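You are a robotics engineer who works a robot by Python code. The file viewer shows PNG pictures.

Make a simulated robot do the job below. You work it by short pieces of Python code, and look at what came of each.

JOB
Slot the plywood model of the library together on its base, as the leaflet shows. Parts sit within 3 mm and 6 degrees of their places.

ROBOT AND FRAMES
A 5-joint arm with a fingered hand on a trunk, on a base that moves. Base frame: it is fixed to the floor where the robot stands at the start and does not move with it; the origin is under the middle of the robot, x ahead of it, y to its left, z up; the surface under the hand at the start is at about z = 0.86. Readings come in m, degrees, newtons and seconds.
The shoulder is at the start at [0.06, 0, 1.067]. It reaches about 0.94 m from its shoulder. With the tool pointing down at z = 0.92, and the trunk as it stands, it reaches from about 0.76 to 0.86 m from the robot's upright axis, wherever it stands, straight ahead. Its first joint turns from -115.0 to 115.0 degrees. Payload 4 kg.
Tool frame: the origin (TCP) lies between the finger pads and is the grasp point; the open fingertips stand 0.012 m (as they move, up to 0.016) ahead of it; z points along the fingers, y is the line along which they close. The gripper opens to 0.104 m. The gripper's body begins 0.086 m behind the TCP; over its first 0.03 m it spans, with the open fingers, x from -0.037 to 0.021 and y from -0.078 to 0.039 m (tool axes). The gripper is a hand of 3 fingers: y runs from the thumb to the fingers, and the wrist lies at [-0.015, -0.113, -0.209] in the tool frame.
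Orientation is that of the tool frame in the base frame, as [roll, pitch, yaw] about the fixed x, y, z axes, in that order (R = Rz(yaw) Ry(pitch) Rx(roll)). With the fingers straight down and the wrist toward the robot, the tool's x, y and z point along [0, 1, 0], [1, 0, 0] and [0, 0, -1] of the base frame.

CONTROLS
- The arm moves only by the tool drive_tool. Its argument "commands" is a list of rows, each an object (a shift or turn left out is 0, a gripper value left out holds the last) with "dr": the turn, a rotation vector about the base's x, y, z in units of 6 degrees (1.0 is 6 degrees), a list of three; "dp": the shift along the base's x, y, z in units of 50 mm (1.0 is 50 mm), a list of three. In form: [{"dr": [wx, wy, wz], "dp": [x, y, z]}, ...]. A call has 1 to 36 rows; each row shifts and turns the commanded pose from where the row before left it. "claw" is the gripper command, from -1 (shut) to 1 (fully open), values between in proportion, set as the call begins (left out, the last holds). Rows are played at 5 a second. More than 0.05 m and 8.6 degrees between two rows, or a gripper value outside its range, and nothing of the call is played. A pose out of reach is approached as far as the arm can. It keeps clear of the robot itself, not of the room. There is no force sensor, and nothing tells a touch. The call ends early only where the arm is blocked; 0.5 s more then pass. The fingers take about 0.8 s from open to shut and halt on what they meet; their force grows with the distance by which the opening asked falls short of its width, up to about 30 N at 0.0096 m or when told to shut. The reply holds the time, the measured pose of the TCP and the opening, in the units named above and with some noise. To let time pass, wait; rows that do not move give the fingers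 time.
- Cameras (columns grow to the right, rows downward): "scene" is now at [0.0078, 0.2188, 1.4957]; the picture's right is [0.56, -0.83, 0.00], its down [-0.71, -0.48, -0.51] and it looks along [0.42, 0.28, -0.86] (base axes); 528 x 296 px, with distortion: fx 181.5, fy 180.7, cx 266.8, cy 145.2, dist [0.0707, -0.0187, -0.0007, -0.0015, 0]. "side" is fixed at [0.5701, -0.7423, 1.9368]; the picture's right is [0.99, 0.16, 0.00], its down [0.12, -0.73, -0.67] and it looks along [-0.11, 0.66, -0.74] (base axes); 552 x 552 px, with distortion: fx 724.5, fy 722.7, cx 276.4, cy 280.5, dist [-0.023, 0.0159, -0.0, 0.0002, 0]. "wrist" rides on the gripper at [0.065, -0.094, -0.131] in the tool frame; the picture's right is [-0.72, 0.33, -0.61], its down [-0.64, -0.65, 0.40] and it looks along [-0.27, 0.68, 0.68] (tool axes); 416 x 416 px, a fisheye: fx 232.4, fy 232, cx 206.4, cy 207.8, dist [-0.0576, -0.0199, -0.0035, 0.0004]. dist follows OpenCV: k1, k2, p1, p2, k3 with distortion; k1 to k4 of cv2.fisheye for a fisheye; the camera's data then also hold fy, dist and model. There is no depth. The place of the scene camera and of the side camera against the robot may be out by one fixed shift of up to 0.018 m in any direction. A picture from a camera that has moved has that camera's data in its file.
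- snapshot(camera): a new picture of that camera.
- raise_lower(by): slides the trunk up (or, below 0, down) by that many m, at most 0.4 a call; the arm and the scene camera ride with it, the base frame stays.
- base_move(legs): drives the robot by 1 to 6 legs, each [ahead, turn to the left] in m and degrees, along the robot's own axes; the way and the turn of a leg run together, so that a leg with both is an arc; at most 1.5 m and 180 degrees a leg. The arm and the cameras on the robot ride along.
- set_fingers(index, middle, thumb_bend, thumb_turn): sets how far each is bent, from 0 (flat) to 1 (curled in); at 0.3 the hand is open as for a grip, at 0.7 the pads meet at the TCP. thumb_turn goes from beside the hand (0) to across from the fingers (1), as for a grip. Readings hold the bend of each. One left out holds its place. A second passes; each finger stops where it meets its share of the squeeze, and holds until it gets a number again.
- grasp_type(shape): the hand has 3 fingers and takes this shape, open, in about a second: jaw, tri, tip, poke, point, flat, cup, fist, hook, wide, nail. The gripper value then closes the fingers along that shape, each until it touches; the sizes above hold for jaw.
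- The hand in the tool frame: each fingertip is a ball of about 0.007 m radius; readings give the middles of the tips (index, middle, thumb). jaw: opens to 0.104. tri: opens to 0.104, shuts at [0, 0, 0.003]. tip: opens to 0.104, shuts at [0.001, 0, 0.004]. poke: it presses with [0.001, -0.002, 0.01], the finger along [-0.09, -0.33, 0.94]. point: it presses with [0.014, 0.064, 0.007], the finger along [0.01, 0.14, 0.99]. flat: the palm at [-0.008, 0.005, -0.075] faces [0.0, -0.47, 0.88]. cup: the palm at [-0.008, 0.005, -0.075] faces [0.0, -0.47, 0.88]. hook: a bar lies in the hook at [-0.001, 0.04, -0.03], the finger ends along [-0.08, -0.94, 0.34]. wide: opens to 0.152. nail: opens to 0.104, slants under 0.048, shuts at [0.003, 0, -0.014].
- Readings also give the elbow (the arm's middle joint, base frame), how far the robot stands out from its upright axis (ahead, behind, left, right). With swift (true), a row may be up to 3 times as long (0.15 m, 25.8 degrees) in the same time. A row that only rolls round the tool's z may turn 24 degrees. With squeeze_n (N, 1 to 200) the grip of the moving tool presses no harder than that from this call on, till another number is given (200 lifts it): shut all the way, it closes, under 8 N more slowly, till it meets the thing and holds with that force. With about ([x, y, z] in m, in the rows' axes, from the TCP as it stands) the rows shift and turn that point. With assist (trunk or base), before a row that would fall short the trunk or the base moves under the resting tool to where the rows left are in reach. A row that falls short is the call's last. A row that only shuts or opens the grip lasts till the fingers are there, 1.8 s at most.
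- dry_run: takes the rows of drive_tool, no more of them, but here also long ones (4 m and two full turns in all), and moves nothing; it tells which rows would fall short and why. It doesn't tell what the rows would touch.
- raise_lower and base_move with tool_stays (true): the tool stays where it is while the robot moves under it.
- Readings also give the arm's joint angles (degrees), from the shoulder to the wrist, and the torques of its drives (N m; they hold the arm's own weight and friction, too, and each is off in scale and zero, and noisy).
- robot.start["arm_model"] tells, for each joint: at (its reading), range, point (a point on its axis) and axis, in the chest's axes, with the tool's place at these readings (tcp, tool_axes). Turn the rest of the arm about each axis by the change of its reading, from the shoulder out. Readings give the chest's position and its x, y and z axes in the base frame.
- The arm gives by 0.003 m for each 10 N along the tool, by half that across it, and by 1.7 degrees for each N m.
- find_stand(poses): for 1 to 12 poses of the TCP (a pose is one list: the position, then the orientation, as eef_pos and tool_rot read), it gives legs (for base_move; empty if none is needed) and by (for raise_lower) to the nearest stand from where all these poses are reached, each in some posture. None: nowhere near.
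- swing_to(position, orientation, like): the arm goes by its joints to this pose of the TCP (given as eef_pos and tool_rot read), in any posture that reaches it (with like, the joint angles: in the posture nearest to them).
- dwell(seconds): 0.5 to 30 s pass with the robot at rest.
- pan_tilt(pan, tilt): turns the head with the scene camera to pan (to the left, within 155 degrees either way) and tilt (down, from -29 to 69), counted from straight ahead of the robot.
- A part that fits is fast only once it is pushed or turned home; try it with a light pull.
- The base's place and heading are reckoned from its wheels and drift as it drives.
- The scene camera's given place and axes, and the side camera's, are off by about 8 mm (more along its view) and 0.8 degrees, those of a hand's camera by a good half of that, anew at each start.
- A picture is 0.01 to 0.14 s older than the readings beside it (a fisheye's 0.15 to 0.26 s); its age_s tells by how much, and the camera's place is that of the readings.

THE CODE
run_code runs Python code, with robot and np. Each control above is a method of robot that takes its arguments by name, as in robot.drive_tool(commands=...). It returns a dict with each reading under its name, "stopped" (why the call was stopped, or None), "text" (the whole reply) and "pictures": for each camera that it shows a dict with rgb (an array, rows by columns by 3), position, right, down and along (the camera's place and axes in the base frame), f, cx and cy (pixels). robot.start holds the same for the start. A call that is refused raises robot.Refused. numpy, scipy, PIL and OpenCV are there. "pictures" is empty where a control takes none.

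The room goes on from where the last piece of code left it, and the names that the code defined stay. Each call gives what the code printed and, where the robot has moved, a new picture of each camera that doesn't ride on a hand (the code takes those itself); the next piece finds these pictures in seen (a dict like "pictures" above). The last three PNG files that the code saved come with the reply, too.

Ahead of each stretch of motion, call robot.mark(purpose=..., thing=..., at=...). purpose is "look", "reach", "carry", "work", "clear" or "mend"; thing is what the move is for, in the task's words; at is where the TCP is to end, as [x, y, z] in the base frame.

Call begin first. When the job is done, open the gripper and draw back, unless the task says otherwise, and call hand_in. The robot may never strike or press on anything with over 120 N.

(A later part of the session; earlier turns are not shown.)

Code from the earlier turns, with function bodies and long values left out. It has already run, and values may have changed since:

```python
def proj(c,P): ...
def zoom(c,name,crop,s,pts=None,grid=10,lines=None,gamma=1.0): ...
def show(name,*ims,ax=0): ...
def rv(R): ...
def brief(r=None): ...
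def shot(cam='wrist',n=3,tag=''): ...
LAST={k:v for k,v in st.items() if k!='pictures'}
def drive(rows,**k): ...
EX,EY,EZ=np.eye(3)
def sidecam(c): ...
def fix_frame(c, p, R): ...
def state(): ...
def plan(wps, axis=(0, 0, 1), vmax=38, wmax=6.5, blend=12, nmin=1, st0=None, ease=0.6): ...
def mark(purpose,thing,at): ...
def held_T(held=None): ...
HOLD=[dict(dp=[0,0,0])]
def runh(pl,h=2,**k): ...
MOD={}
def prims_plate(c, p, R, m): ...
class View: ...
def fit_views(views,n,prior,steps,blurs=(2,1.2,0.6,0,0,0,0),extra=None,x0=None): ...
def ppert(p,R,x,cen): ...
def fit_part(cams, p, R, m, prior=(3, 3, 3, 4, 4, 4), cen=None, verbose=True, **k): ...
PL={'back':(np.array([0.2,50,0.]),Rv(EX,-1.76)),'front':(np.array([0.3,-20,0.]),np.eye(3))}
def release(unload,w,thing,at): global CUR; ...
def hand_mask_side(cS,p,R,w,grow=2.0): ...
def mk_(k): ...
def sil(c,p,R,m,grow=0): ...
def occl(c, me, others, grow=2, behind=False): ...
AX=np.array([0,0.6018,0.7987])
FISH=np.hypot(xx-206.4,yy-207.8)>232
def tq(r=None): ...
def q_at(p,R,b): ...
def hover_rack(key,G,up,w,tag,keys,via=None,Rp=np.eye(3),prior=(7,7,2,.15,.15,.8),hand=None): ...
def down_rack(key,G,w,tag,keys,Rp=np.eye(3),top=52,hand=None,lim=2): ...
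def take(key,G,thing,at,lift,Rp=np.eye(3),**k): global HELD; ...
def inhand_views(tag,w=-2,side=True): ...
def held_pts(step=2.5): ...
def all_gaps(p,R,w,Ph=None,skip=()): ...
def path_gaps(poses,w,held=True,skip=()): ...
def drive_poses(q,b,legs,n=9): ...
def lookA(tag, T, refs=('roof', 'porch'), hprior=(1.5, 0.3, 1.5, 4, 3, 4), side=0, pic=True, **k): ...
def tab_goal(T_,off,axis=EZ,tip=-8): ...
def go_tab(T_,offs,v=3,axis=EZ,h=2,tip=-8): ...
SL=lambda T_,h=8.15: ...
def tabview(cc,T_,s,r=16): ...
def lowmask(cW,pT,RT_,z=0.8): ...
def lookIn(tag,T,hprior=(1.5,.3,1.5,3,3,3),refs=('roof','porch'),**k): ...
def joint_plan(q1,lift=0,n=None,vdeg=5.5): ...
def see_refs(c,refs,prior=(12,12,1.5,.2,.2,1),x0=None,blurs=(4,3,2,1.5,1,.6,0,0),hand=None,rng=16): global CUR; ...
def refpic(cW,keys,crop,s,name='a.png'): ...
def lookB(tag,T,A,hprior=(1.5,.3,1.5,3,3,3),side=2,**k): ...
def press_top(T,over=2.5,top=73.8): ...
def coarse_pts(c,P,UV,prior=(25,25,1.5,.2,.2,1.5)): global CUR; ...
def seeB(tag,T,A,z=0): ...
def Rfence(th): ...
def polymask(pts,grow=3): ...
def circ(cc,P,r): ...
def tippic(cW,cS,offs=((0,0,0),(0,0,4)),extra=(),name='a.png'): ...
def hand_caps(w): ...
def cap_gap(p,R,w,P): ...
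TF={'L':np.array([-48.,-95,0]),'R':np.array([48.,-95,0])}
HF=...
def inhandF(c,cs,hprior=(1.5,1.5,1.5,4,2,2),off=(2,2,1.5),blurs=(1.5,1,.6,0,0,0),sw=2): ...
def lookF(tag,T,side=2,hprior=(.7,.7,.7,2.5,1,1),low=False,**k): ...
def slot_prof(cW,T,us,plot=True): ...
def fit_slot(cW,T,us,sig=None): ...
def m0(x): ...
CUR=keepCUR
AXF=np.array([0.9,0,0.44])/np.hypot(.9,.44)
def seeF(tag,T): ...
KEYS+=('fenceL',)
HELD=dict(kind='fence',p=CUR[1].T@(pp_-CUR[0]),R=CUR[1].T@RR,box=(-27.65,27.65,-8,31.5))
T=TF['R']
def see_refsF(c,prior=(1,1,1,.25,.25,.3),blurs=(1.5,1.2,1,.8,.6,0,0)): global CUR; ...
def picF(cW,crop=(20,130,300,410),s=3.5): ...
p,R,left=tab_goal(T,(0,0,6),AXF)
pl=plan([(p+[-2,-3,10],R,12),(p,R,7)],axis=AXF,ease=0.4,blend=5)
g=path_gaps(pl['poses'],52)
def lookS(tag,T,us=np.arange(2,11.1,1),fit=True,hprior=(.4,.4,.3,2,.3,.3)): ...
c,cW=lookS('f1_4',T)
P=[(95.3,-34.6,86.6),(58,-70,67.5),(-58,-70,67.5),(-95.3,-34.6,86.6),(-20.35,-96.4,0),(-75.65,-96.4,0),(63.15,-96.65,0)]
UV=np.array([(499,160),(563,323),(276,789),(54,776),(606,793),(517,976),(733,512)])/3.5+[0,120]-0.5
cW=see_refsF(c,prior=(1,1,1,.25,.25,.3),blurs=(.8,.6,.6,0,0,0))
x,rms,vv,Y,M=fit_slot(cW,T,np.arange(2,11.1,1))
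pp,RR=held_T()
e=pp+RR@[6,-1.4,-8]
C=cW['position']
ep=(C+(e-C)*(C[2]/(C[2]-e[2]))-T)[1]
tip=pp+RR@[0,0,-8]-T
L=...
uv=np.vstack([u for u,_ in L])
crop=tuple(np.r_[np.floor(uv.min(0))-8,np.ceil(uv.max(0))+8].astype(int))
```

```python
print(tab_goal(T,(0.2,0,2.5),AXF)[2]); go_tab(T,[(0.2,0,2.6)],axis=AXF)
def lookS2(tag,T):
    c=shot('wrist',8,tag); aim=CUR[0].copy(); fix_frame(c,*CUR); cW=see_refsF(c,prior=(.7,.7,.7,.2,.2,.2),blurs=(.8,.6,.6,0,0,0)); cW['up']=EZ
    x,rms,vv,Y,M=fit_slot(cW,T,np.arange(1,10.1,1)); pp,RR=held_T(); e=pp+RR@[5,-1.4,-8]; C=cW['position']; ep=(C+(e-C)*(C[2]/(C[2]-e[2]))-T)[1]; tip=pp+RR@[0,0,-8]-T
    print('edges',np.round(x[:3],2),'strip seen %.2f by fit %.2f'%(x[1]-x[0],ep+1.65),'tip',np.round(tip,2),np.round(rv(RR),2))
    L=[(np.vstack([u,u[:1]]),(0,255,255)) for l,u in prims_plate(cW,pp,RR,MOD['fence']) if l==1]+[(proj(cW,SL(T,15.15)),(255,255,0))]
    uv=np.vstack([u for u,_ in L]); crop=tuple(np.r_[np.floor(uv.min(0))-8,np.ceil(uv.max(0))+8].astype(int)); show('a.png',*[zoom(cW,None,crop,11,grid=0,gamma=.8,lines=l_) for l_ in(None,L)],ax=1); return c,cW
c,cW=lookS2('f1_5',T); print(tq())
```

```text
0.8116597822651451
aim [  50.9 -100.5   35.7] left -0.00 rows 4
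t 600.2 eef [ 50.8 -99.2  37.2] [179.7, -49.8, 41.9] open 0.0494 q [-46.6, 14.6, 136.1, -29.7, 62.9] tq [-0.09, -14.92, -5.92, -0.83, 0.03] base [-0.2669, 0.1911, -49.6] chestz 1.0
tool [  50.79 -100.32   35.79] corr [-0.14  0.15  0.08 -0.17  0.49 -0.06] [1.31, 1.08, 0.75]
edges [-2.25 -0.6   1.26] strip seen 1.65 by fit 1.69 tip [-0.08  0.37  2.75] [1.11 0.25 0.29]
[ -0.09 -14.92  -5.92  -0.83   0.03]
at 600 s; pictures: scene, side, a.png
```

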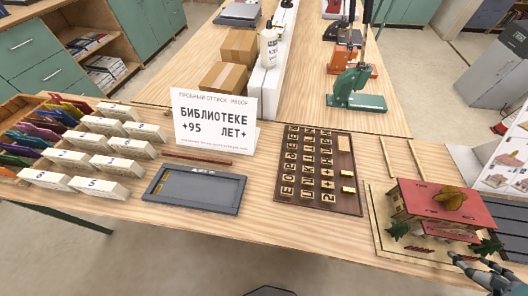

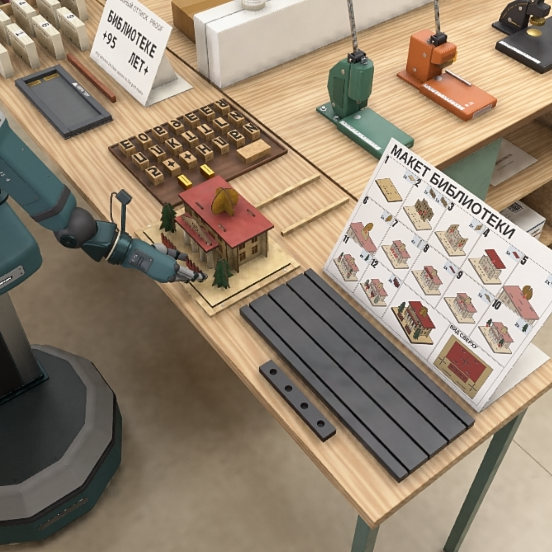

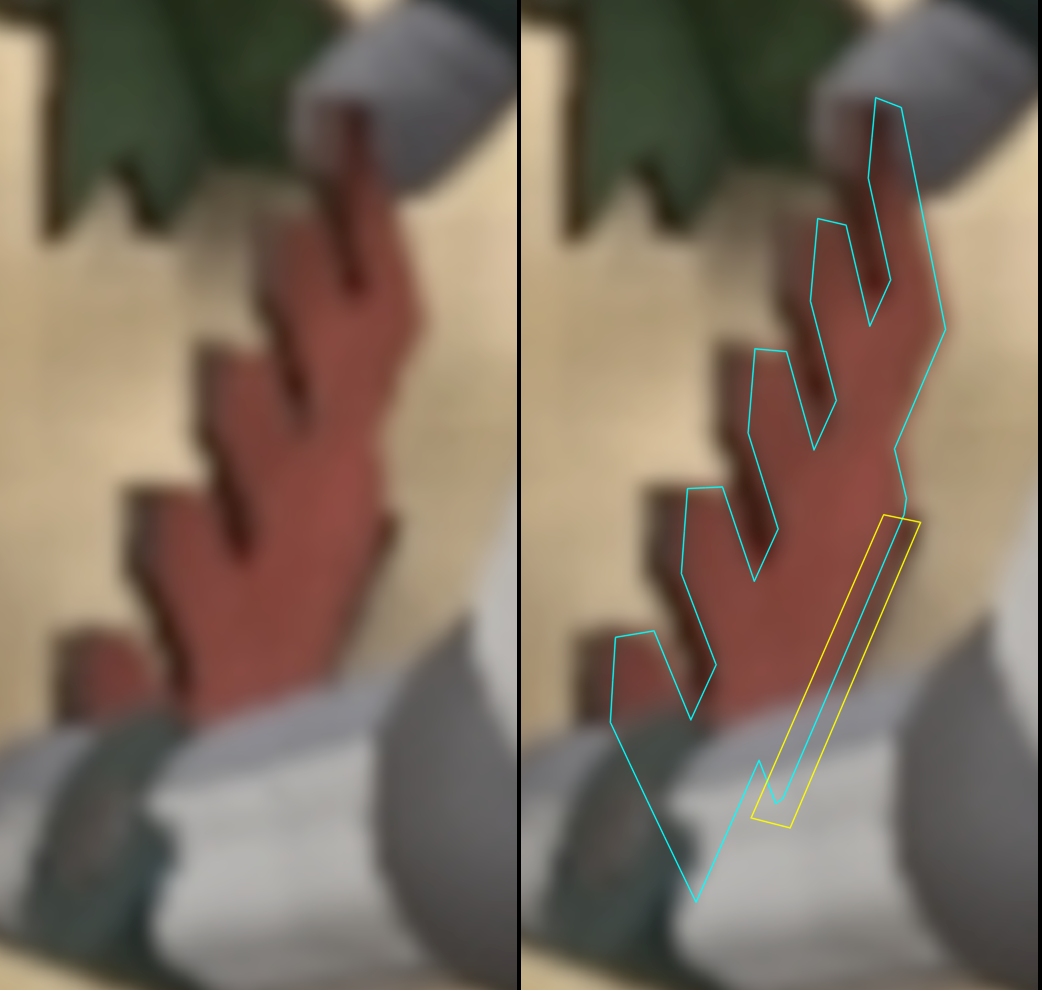

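```python
mark('work','fence',CUR[0]-[0,0,11]); t0=tq().copy(); p=CUR[0]+[0.1,-0.1,0]
runh(plan([(p-[0,0,6.6],CUR[1],2)],ease=0.3),2); print(tq()-t0,LAST['opening'])
def seeF2(tag,T):
    c=shot('wrist',8,tag); fix_frame(c,*CUR); cW=see_refsF(c,prior=(.7,.7,1.2,.2,.2,.2),blurs=(.8,.6,.6,0,0,0)); cW['up']=EZ; cS=sidecam(shot('side',8,tag)); cS['up']=EZ; ims=[]
    pT,RT_=held_T(); print('by the old grip',np.round(pT-T,2),np.round(rv(RT_),2))
    for cc,s in((cW,8),(cS,11)):
        L=[(np.vstack([u,u[:1]]),(0,255,255)) for l,u in prims_plate(cc,pT,RT_,MOD['fence']) if l==1]+[(proj(cc,SL(T,15.15)),(255,255,0))]
        uv=np.vstack([u for u,_ in L]); crop=tuple(np.r_[np.floor(uv.min(0))-8,np.ceil(uv.max(0))+8].astype(int)); s=min(s,460/(crop[2]-crop[0]))
        ims+=[zoom(cc,None,crop,s,grid=0,gamma=.8,lines=l_) for l_ in(None,L)]
    show('a.png',*ims,ax=1); return c,cW
c,cW=seeF2('f1_6',T)
```

```text
aim [  50.9 -100.4   29.2] left -0.02 rows 6
t 601.5 eef [  52.2 -100.    28.9] [179.7, -49.8, 41.9] open 0.0494 q [-46.5, 15.7, 136.2, -30.9, 62.9] tq [0.08, -14.89, -5.8, -0.77, 0.03] base [-0.2669, 0.1911, -49.6] chestz 1.0
[0.17 0.03 0.12 0.06 0.  ] 0.0494
tool [  51.09 -100.49   29.44] corr [ 0.2  -0.06  0.22 -0.19  0.39 -0.15] [1.32, 0.9, 0.69]
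by the old grip [0.31 0.07 4.4 ] [1.12 0.16 0.13]
at 602 s; pictures: scene, side, a.png
```

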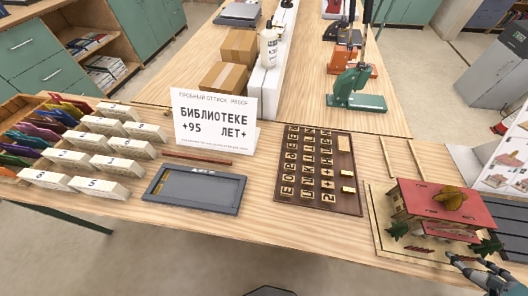

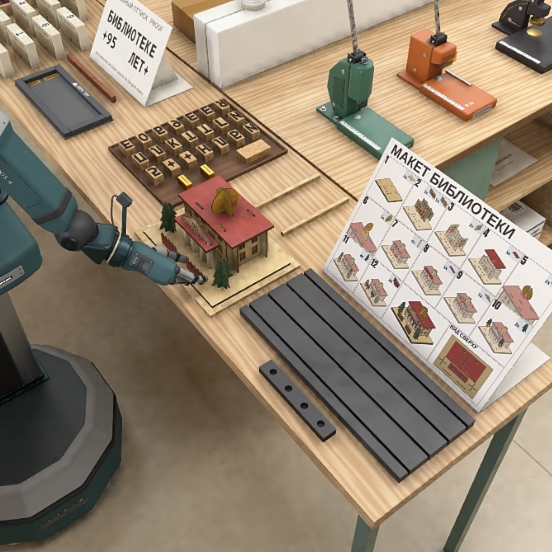

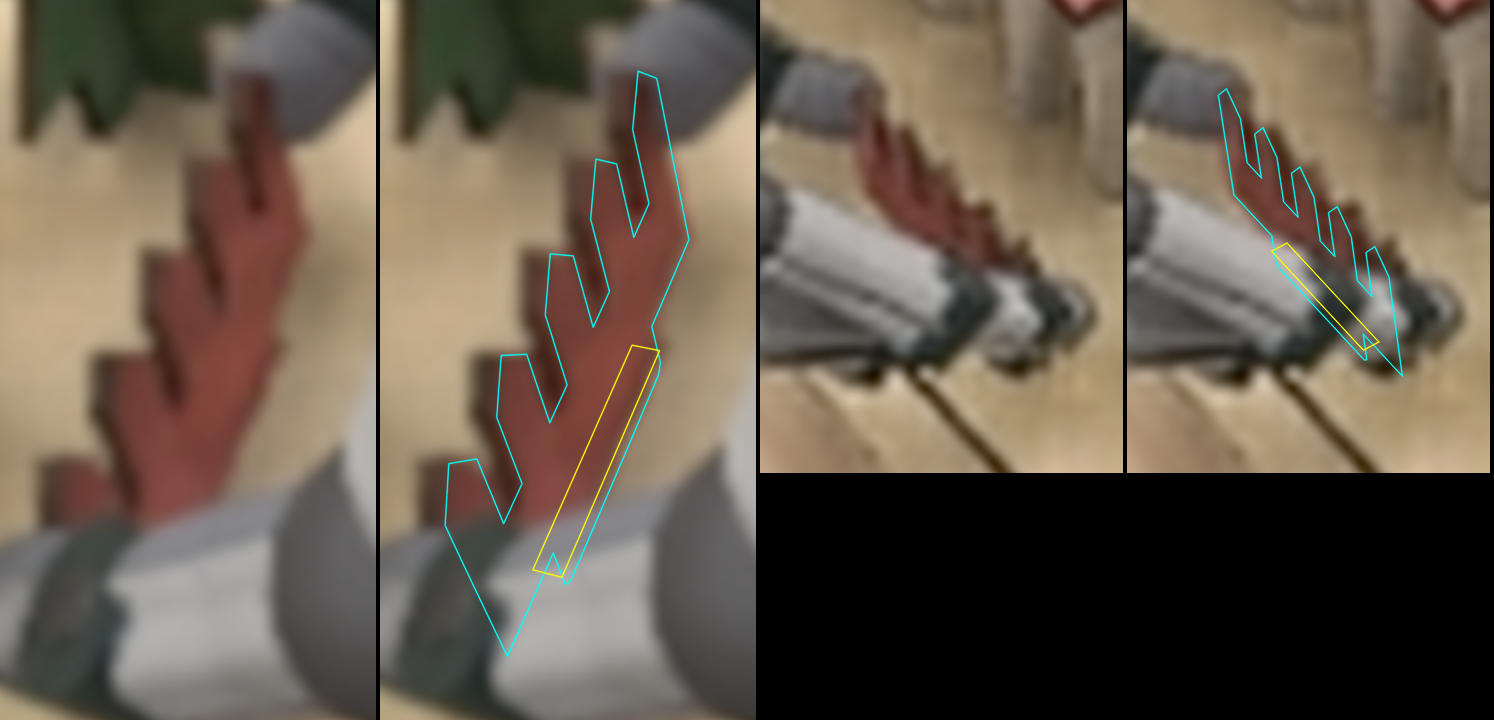

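```python
t0=tq().copy(); p=CUR[0]+[-0.1,0.2,-7.4]; print(all_gaps(p,CUR[1],52))
runh(plan([(p,CUR[1],1.8)],ease=0.2),2); print(tq()-t0,LAST['opening'])
CUR[0][2]+=1.2; c,cW=seeF2('f1_7',T)
```

```text
[(6.2, 'treeBR', 3)]
aim [  51.  -100.3   22. ] left 0.02 rows 7
t 603.0 eef [  51.3 -100.3   23.2] [179.6, -49.8, 42.1] open 0.0494 q [-46.5, 16.8, 136.3, -32.3, 62.9] tq [-0.22, -12.73, -4.02, -0.2, -0.08] base [-0.2669, 0.1911, -49.6] chestz 1.0
[-0.3   2.16  1.78  0.57 -0.11] 0.0494
tool [  51.31 -100.52   23.12] corr [ 0.32 -0.23  0.31 -0.03  0.35 -0.02] [1.27, 0.95, 0.68]
by the old grip [ 0.58  0.12 -1.9 ] [1.32 0.04 0.13]
at 603 s; pictures: scene, side, a.png
```

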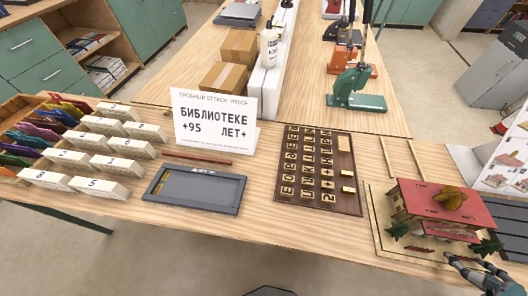

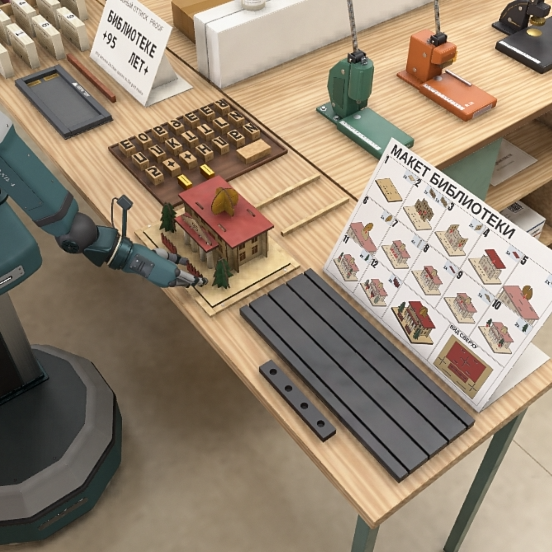

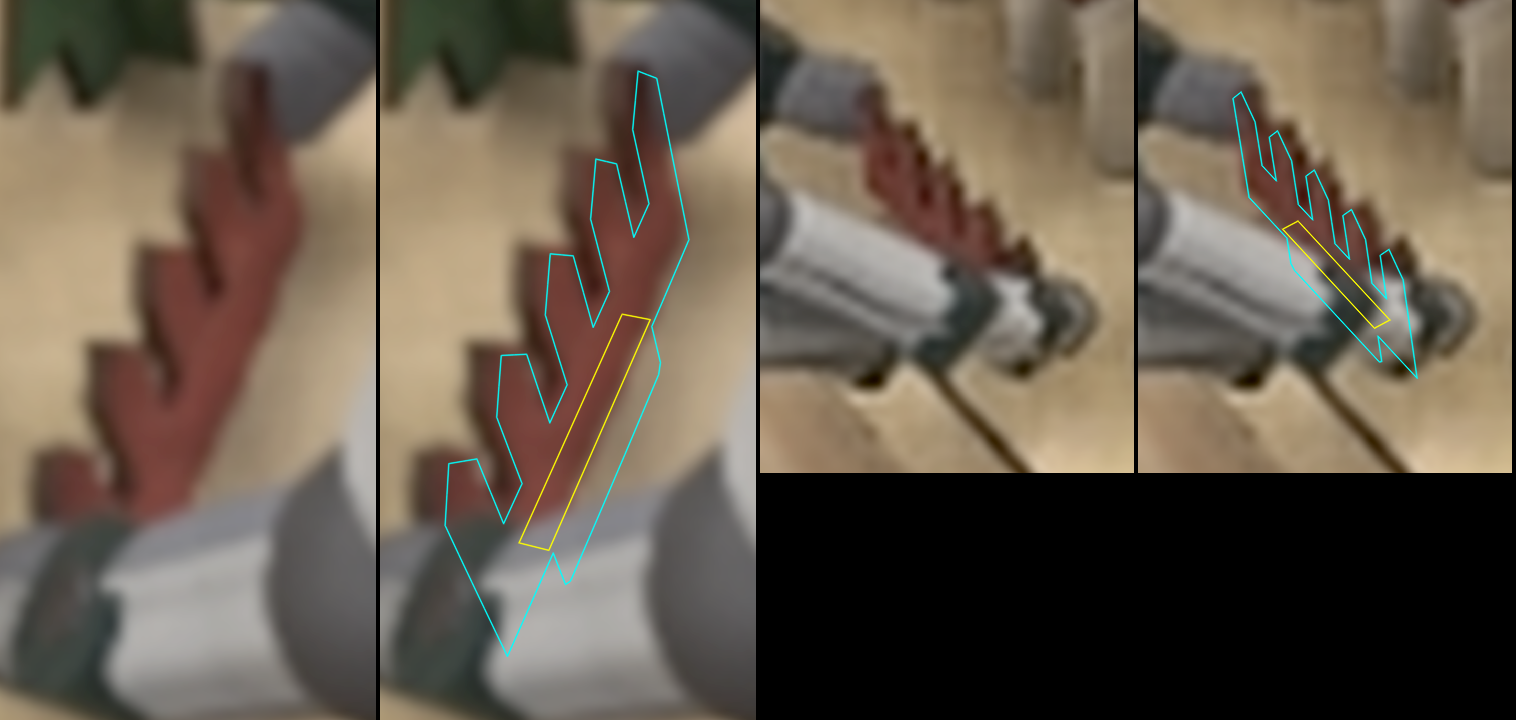

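```python
q,b=state(); cS=sidecam(shot('side',1,'tmp')); PL['fenceR']=(TF['R'].copy(),np.eye(3))
a=CUR[1]@AX; a[2]=0; a/=np.linalg.norm(a)
for back,z,pit in((60,110,0),(80,150,0),(70,200,0),(80,230,0)):
    pu=CUR[0]-a*back; pu[2]=z
    try:
        pl=plan([(CUR[0]+[-3,-4,16],None,7),(pu,None,28)],ease=0.4,blend=8); print(back,z,np.round(pl['end'][0]),np.round(pl['q']),np.round(np.max(pl['qs'],0)),all_gaps(*pl['end'],104),path_gaps(pl['poses'],61,held=False),robot.dry_run(commands=pl['rows'])['text'][:30])
        m=hand_mask_side(cS,*pl['end'],104); print('   hides',{k:round(float((sil(cS,*PL[k],mk_(k),0)&m).sum()/sil(cS,*PL[k],mk_(k),0).sum()),2) for k in('treeBL','fenceL','fenceR','pedi','porch')})
    except AssertionError as e: print(back,z,e)
```

```text
60 110 [  10. -144.  110.] [-47.  -6. 144. -17.  63.] [-46.  16. 144. -17.  63.] [(70.9, 'porch', 3)] [(3.6, 'treeBR', 3)] every row is in reach
fingerti
   hides {'treeBL': 0.0, 'fenceL': 0.4, 'fenceR': 0.0, 'pedi': 0.0, 'porch': 0.0}
80 150 [  -4. -158.  150.] [-47. -15. 144.  -8.  63.] [-46.  16. 144.  -8.  63.] [(105.7, 'porch', 3)] [(3.6, 'treeBR', 3)] every row is in reach
fingerti
   hides {'treeBL': 0.0, 'fenceL': 0.37, 'fenceR': 0.0, 'pedi': 0.0, 'porch': 0.0}
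70 200 ('ik', array([   2.72615291, -150.91189814,  200.        ]), array([-46.52547142, -18.00352322, 137.70499508,   1.38203589,
        63.08892565]), np.float64(4.841864305041483e-10))
80 230 ('ik', array([-1.80960645e-01, -1.53995711e+02,  2.15342236e+02]), array([-46.51959794, -19.98865721, 136.57699859,   4.49516596,
        63.08892516]), np.float64(6.99243741264949e-10))
at 603 s; pictures: scene, side
```

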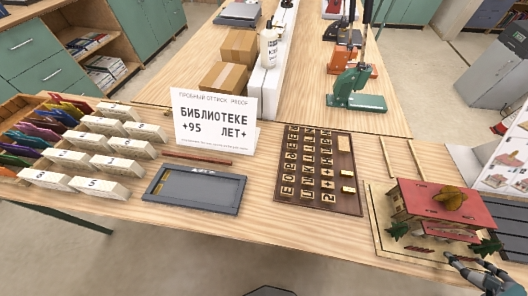

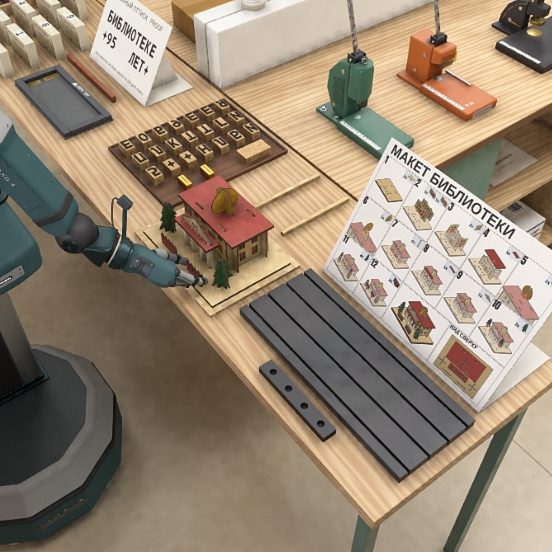

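```python
pu=CUR[0]-a*78; pu[2]=150
release(1.3,61,'fence',pu); HELD=None; print(LAST['opening'])
pl=plan([(CUR[0]+[-3,-4,16],None,7),(pu,None,28)],ease=0.4,blend=8); k=next(i for i,(p,R) in enumerate(pl['poses']) if p[2]>65 and all_gaps(p,R,104)[0][0]>15)
drive(HOLD+pl['rows'][:k]); drive(pl['rows'][k:]+HOLD,claw=1); CUR=[pl['end'][0].copy(),pl['end'][1].copy()]; KEYS+=('fenceR',); brief()
cs=shot('side',16,'final'); cS=sidecam(cs); cS['up']=EZ; c=shot('wrist',8,'final'); c['pose']=tuple(CUR)
show('a.png',zoom(cS,None,(130,165,310,325),6,grid=0,gamma=.85),zoom(c,None,(40,170,300,416),3.6,grid=0,gamma=.85),ax=1) if False else None
show('a.png',zoom(cS,None,(130,165,310,325),6,grid=0,gamma=.85)); show('b.png',zoom(c,None,(40,150,330,416),3.6,grid=0,gamma=.85))
```

```text
0.0639
t 607.7 eef [  -3.1 -157.3  149.7] [179.7, -49.7, 41.8] open 0.0969 q [-46.4, -14.5, 143.8, -8.4, 62.8] tq [-0.85, -5.5, -8.11, -0.8, 0.06] base [-0.2669, 0.1911, -49.6] chestz 1.0017
at 619 s; pictures: scene, side, a.png, b.png
```

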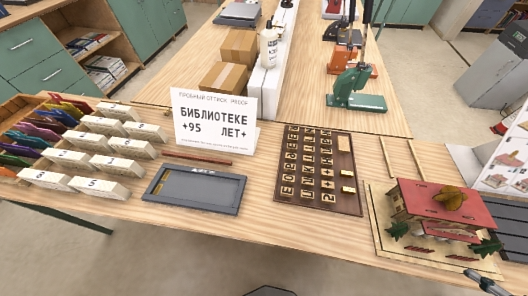

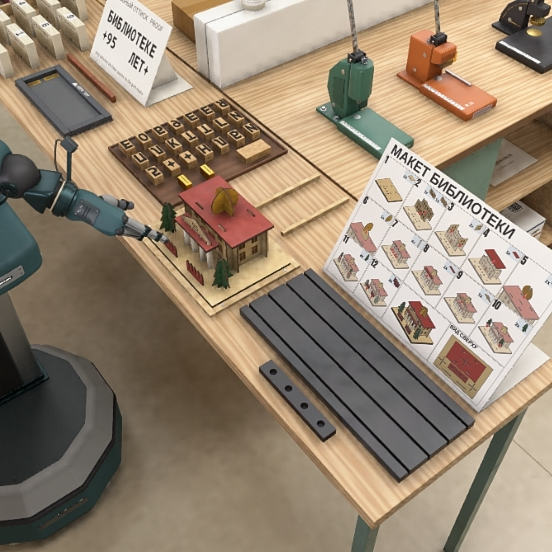

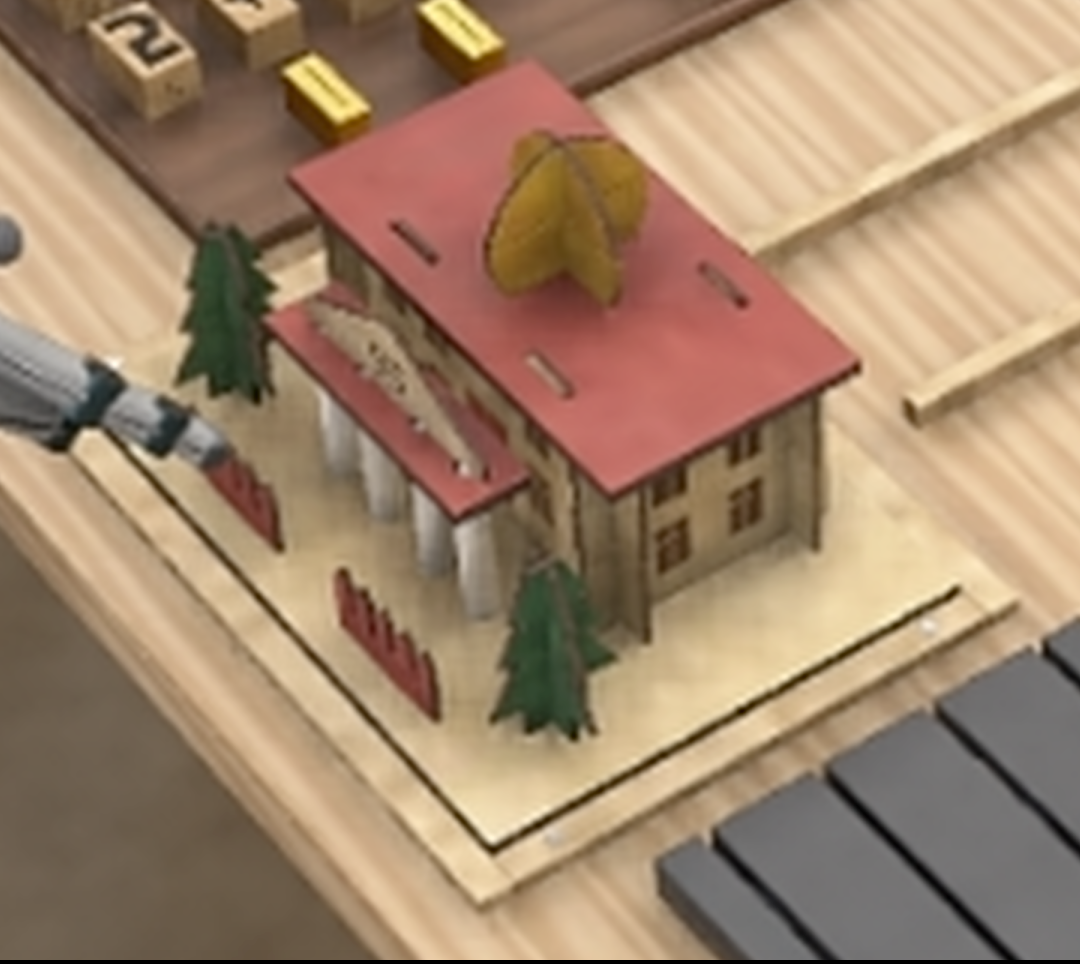

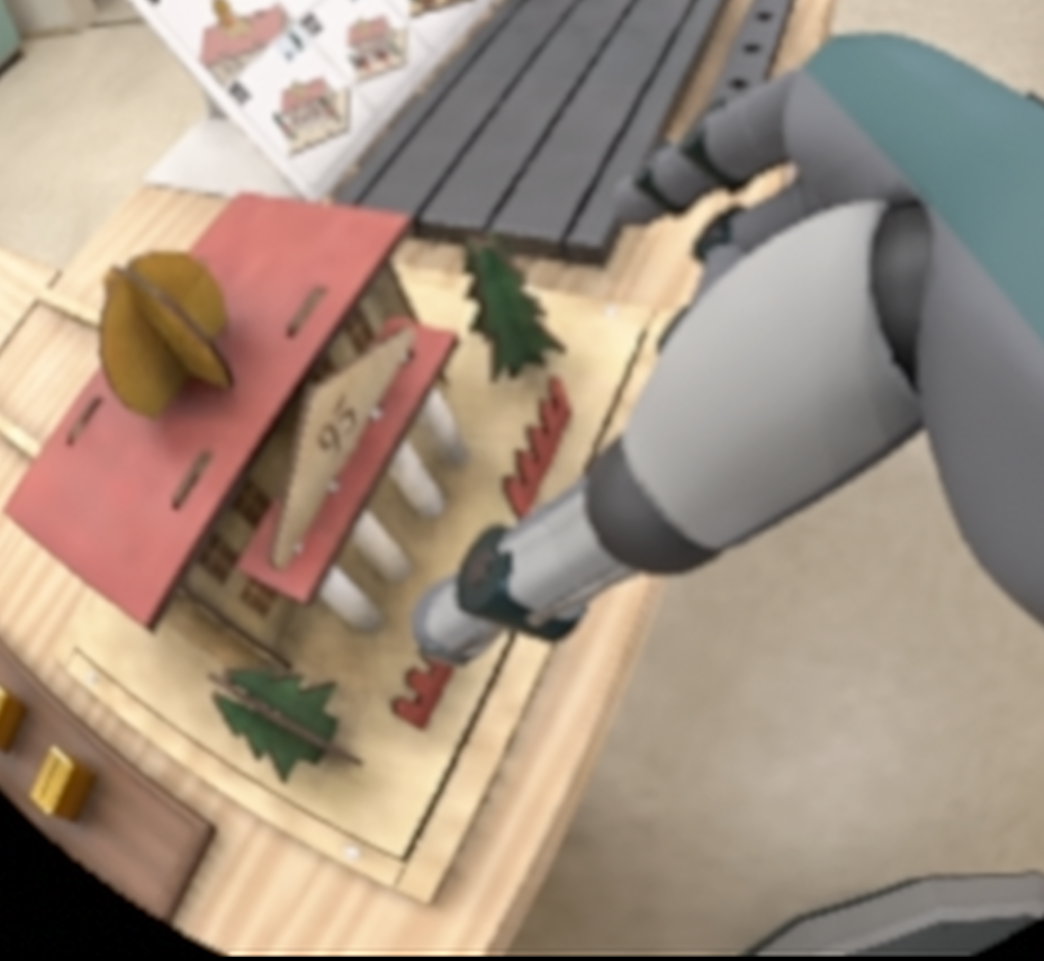

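```python
HT97=polymask(np.vstack([np.array([(412,620),(430,585),(490,528),(585,480),(622,430),(660,345),(695,290),(693,235),(670,215),(620,225),(612,195),(700,115),(800,68),(850,32),(1044,90)])/3.6+[40,150],[(416,170),(416,416)],np.array([(1044,620),(950,540),(920,425),(720,555),(650,575),(590,600),(560,640),(500,635),(460,665),(425,655)])/3.6+[40,150]]),2)
fix_frame(c,*CUR); HFk=HF; HF=HT97; cW=see_refsF(c,prior=(1.5,1.5,1.5,.3,.3,.3),blurs=(.8,.6,.6,0,0,0)); HF=HFk; cW['up']=EZ
ALL={k:(*PL[k],mk_(k)) for k in PL}; hm=hand_mask_side(cS,*CUR,97,3); ims=[]; L=[[],[]]
for k in ('roof','porch','pedi','domeA','domeB','treeAL','treeBL','treeAR','treeBR','fenceL','fenceR'):
    cams=[]
    for cc,hmk in((cS,hm),(cW,HT97|FISH)):
        d=dict(cc); d['mask']=hmk|occl(cc,PL[k],[ALL[j] for j in PL if j!=k and j not in('front','back','sideL','sideR')],1)
        if k.startswith(('tree','fence','pedi','domeA')): d['mask']=d['mask']|lowmask(cc,*PL[k],PL[k][0][2]+0.5)
        cams.append(d)
    try:
        (p_,R_),vs=fit_part(cams,*PL[k],mk_(k),prior=(2,2,2,3,3,3),verbose=False,blurs=(.8,.6,0,0)); Q=np.array(mk_(k)['poly']); cen=np.array([0,0,(Q[:,1].min()+Q[:,1].max())/2])
        print(k,'middle off',np.round(p_+R_@cen-PL[k][0]-PL[k][1]@cen,1),'turn',np.round(rv(R_@PL[k][1].T),1),[round(float(v.rms),2) for v in vs])
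    except Exception as e: print(k,'no fit',e)
    for i,cc in enumerate((cS,cW)): L[i]+=[(np.vstack([u,u[:1]]),(0,255,255)) for l,u in mk_(k).get('primf',prims_plate)(cc,*PL[k],mk_(k)) if l==1]
show('a.png',zoom(cS,None,(150,165,285,300),7.5,grid=0,gamma=.85,lines=L[0])); show('b.png',zoom(cW,None,(35,195,215,375),5.6,grid=0,gamma=.85,lines=L[1]))
show('c.png',np.hstack([robot.start['pictures']['side']['rgb'],np.clip(cs['rgb'],0,255).astype(np.uint8)]))
```

```text
tool [  -3.81 -157.18  149.43] corr [-0.98 -0.5  -0.13 -0.08  0.23 -0.05] [0.99, 0.9, 0.69]
roof middle off [-0.  -0.4  0.2] turn [-0.1 -0.3 -0.3] [0.99, 1.0]
porch middle off [ 0.4 -0.4  0.9] turn [ 0.7  0.1 -0. ] [1.04, 0.8]
pedi middle off [ 0.9 -0.3  0.7] turn [-0.8 -0.7  0.4] [0.93, 0.79]
domeA middle off [ 0.2 -0.6 -0.3] turn [-1.9  0.8 -1. ] [0.91, 0.84]
domeB middle off [ 0.7 -0.6 -0.3] turn [ 0.7 -0.7 -1.5] [1.26, 1.23]
treeAL middle off [0.3 0.8 0. ] turn [ 0.4 -0.4 -0.8] [1.0, 0.71]
treeBL middle off [-0.1  0.4  0.1] turn [ 0.1  0.6 -0.8] [1.01, 0.79]
treeAR middle off [ 1.  -0.1  1.1] turn [-4.2  0.8  0.3] [0.85, 1.03]
treeBR middle off [ 1.1 -0.3  0. ] turn [-0.   0.3 -2.3] [0.88, 0.98]
fenceL middle off [ 0.   0.2 -0.4] turn [ 0.5 -0.1 -0.5] [1.02, 0.64]
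fenceR middle off [ 0.5 -0.2 -0.5] turn [0.6 0.7 0.9] [1.35, 0.82]
at 619 s; pictures: a.png, b.png, c.png
```

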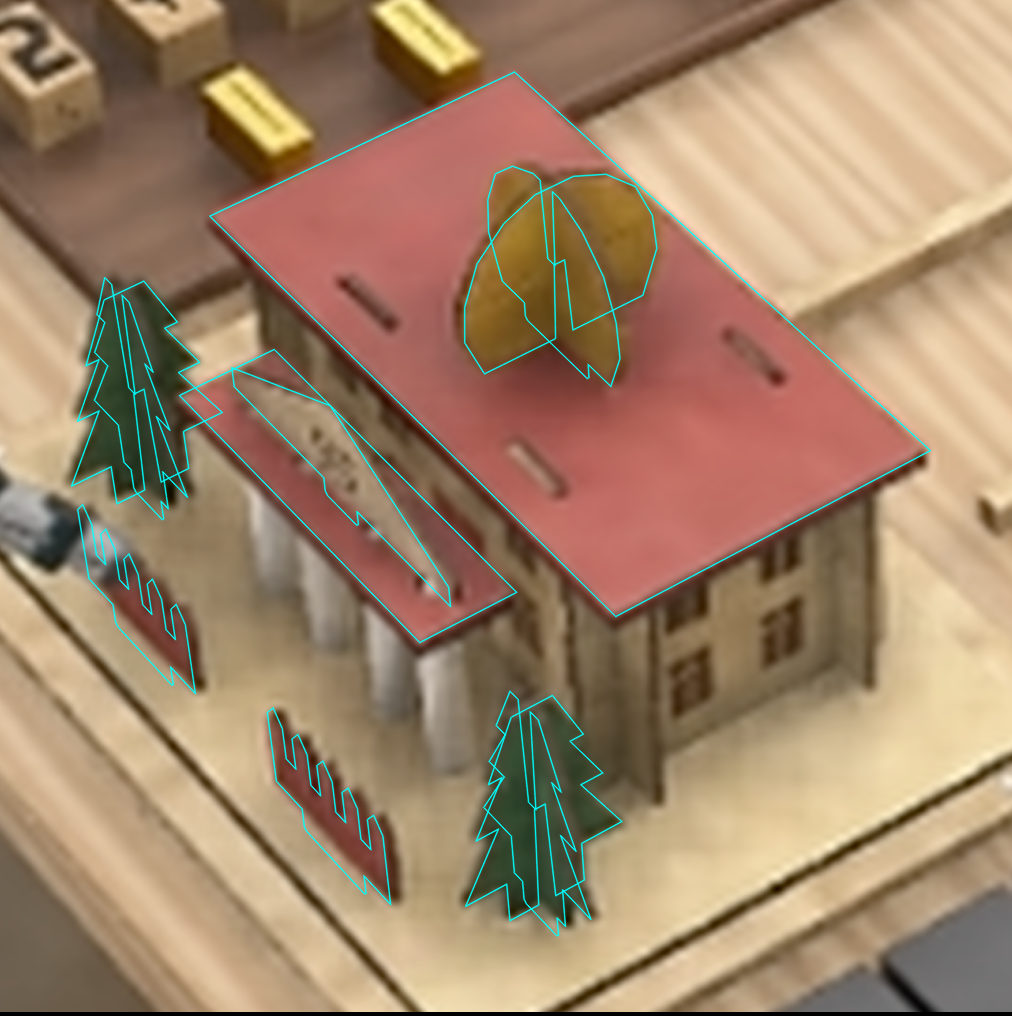

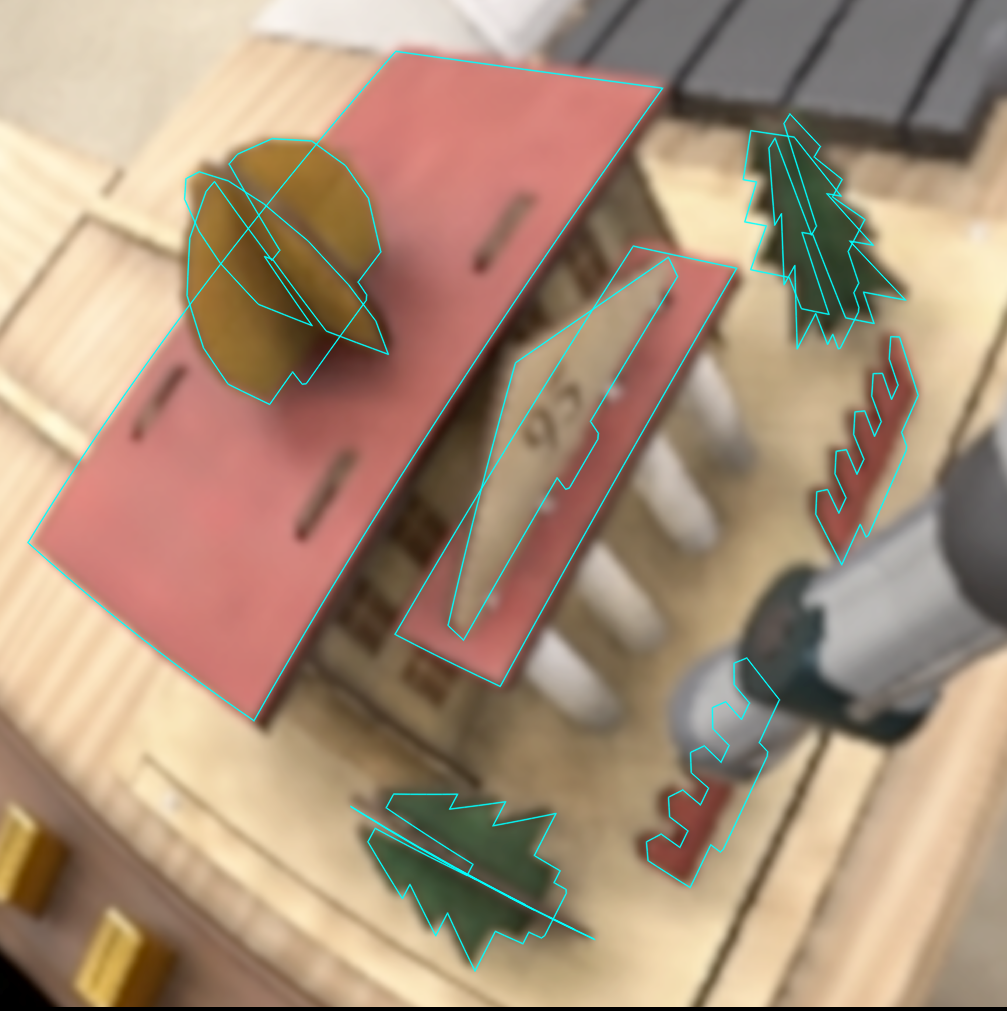

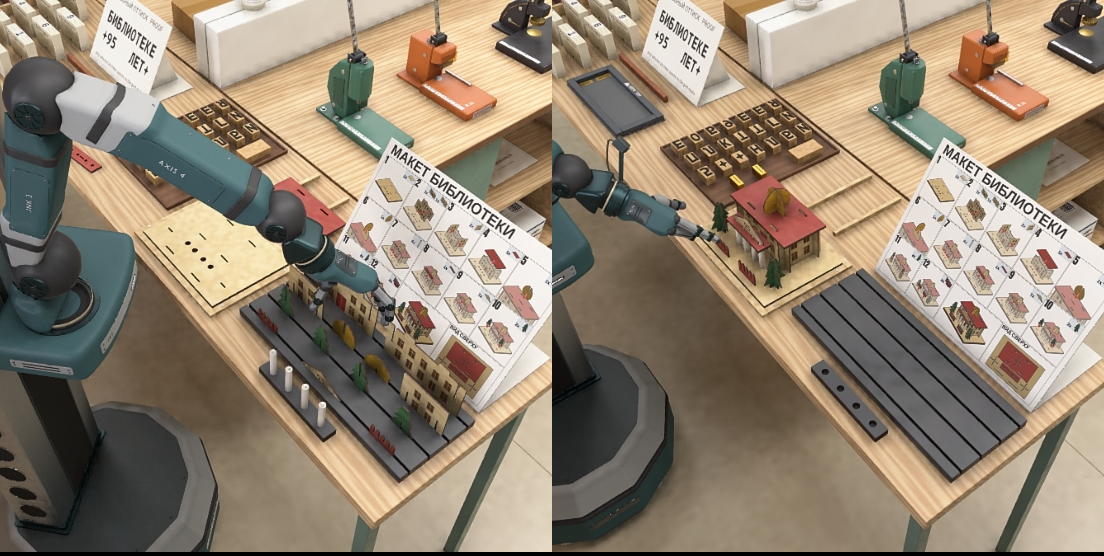

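Request:
hand_in()

```text
Handed in.
```

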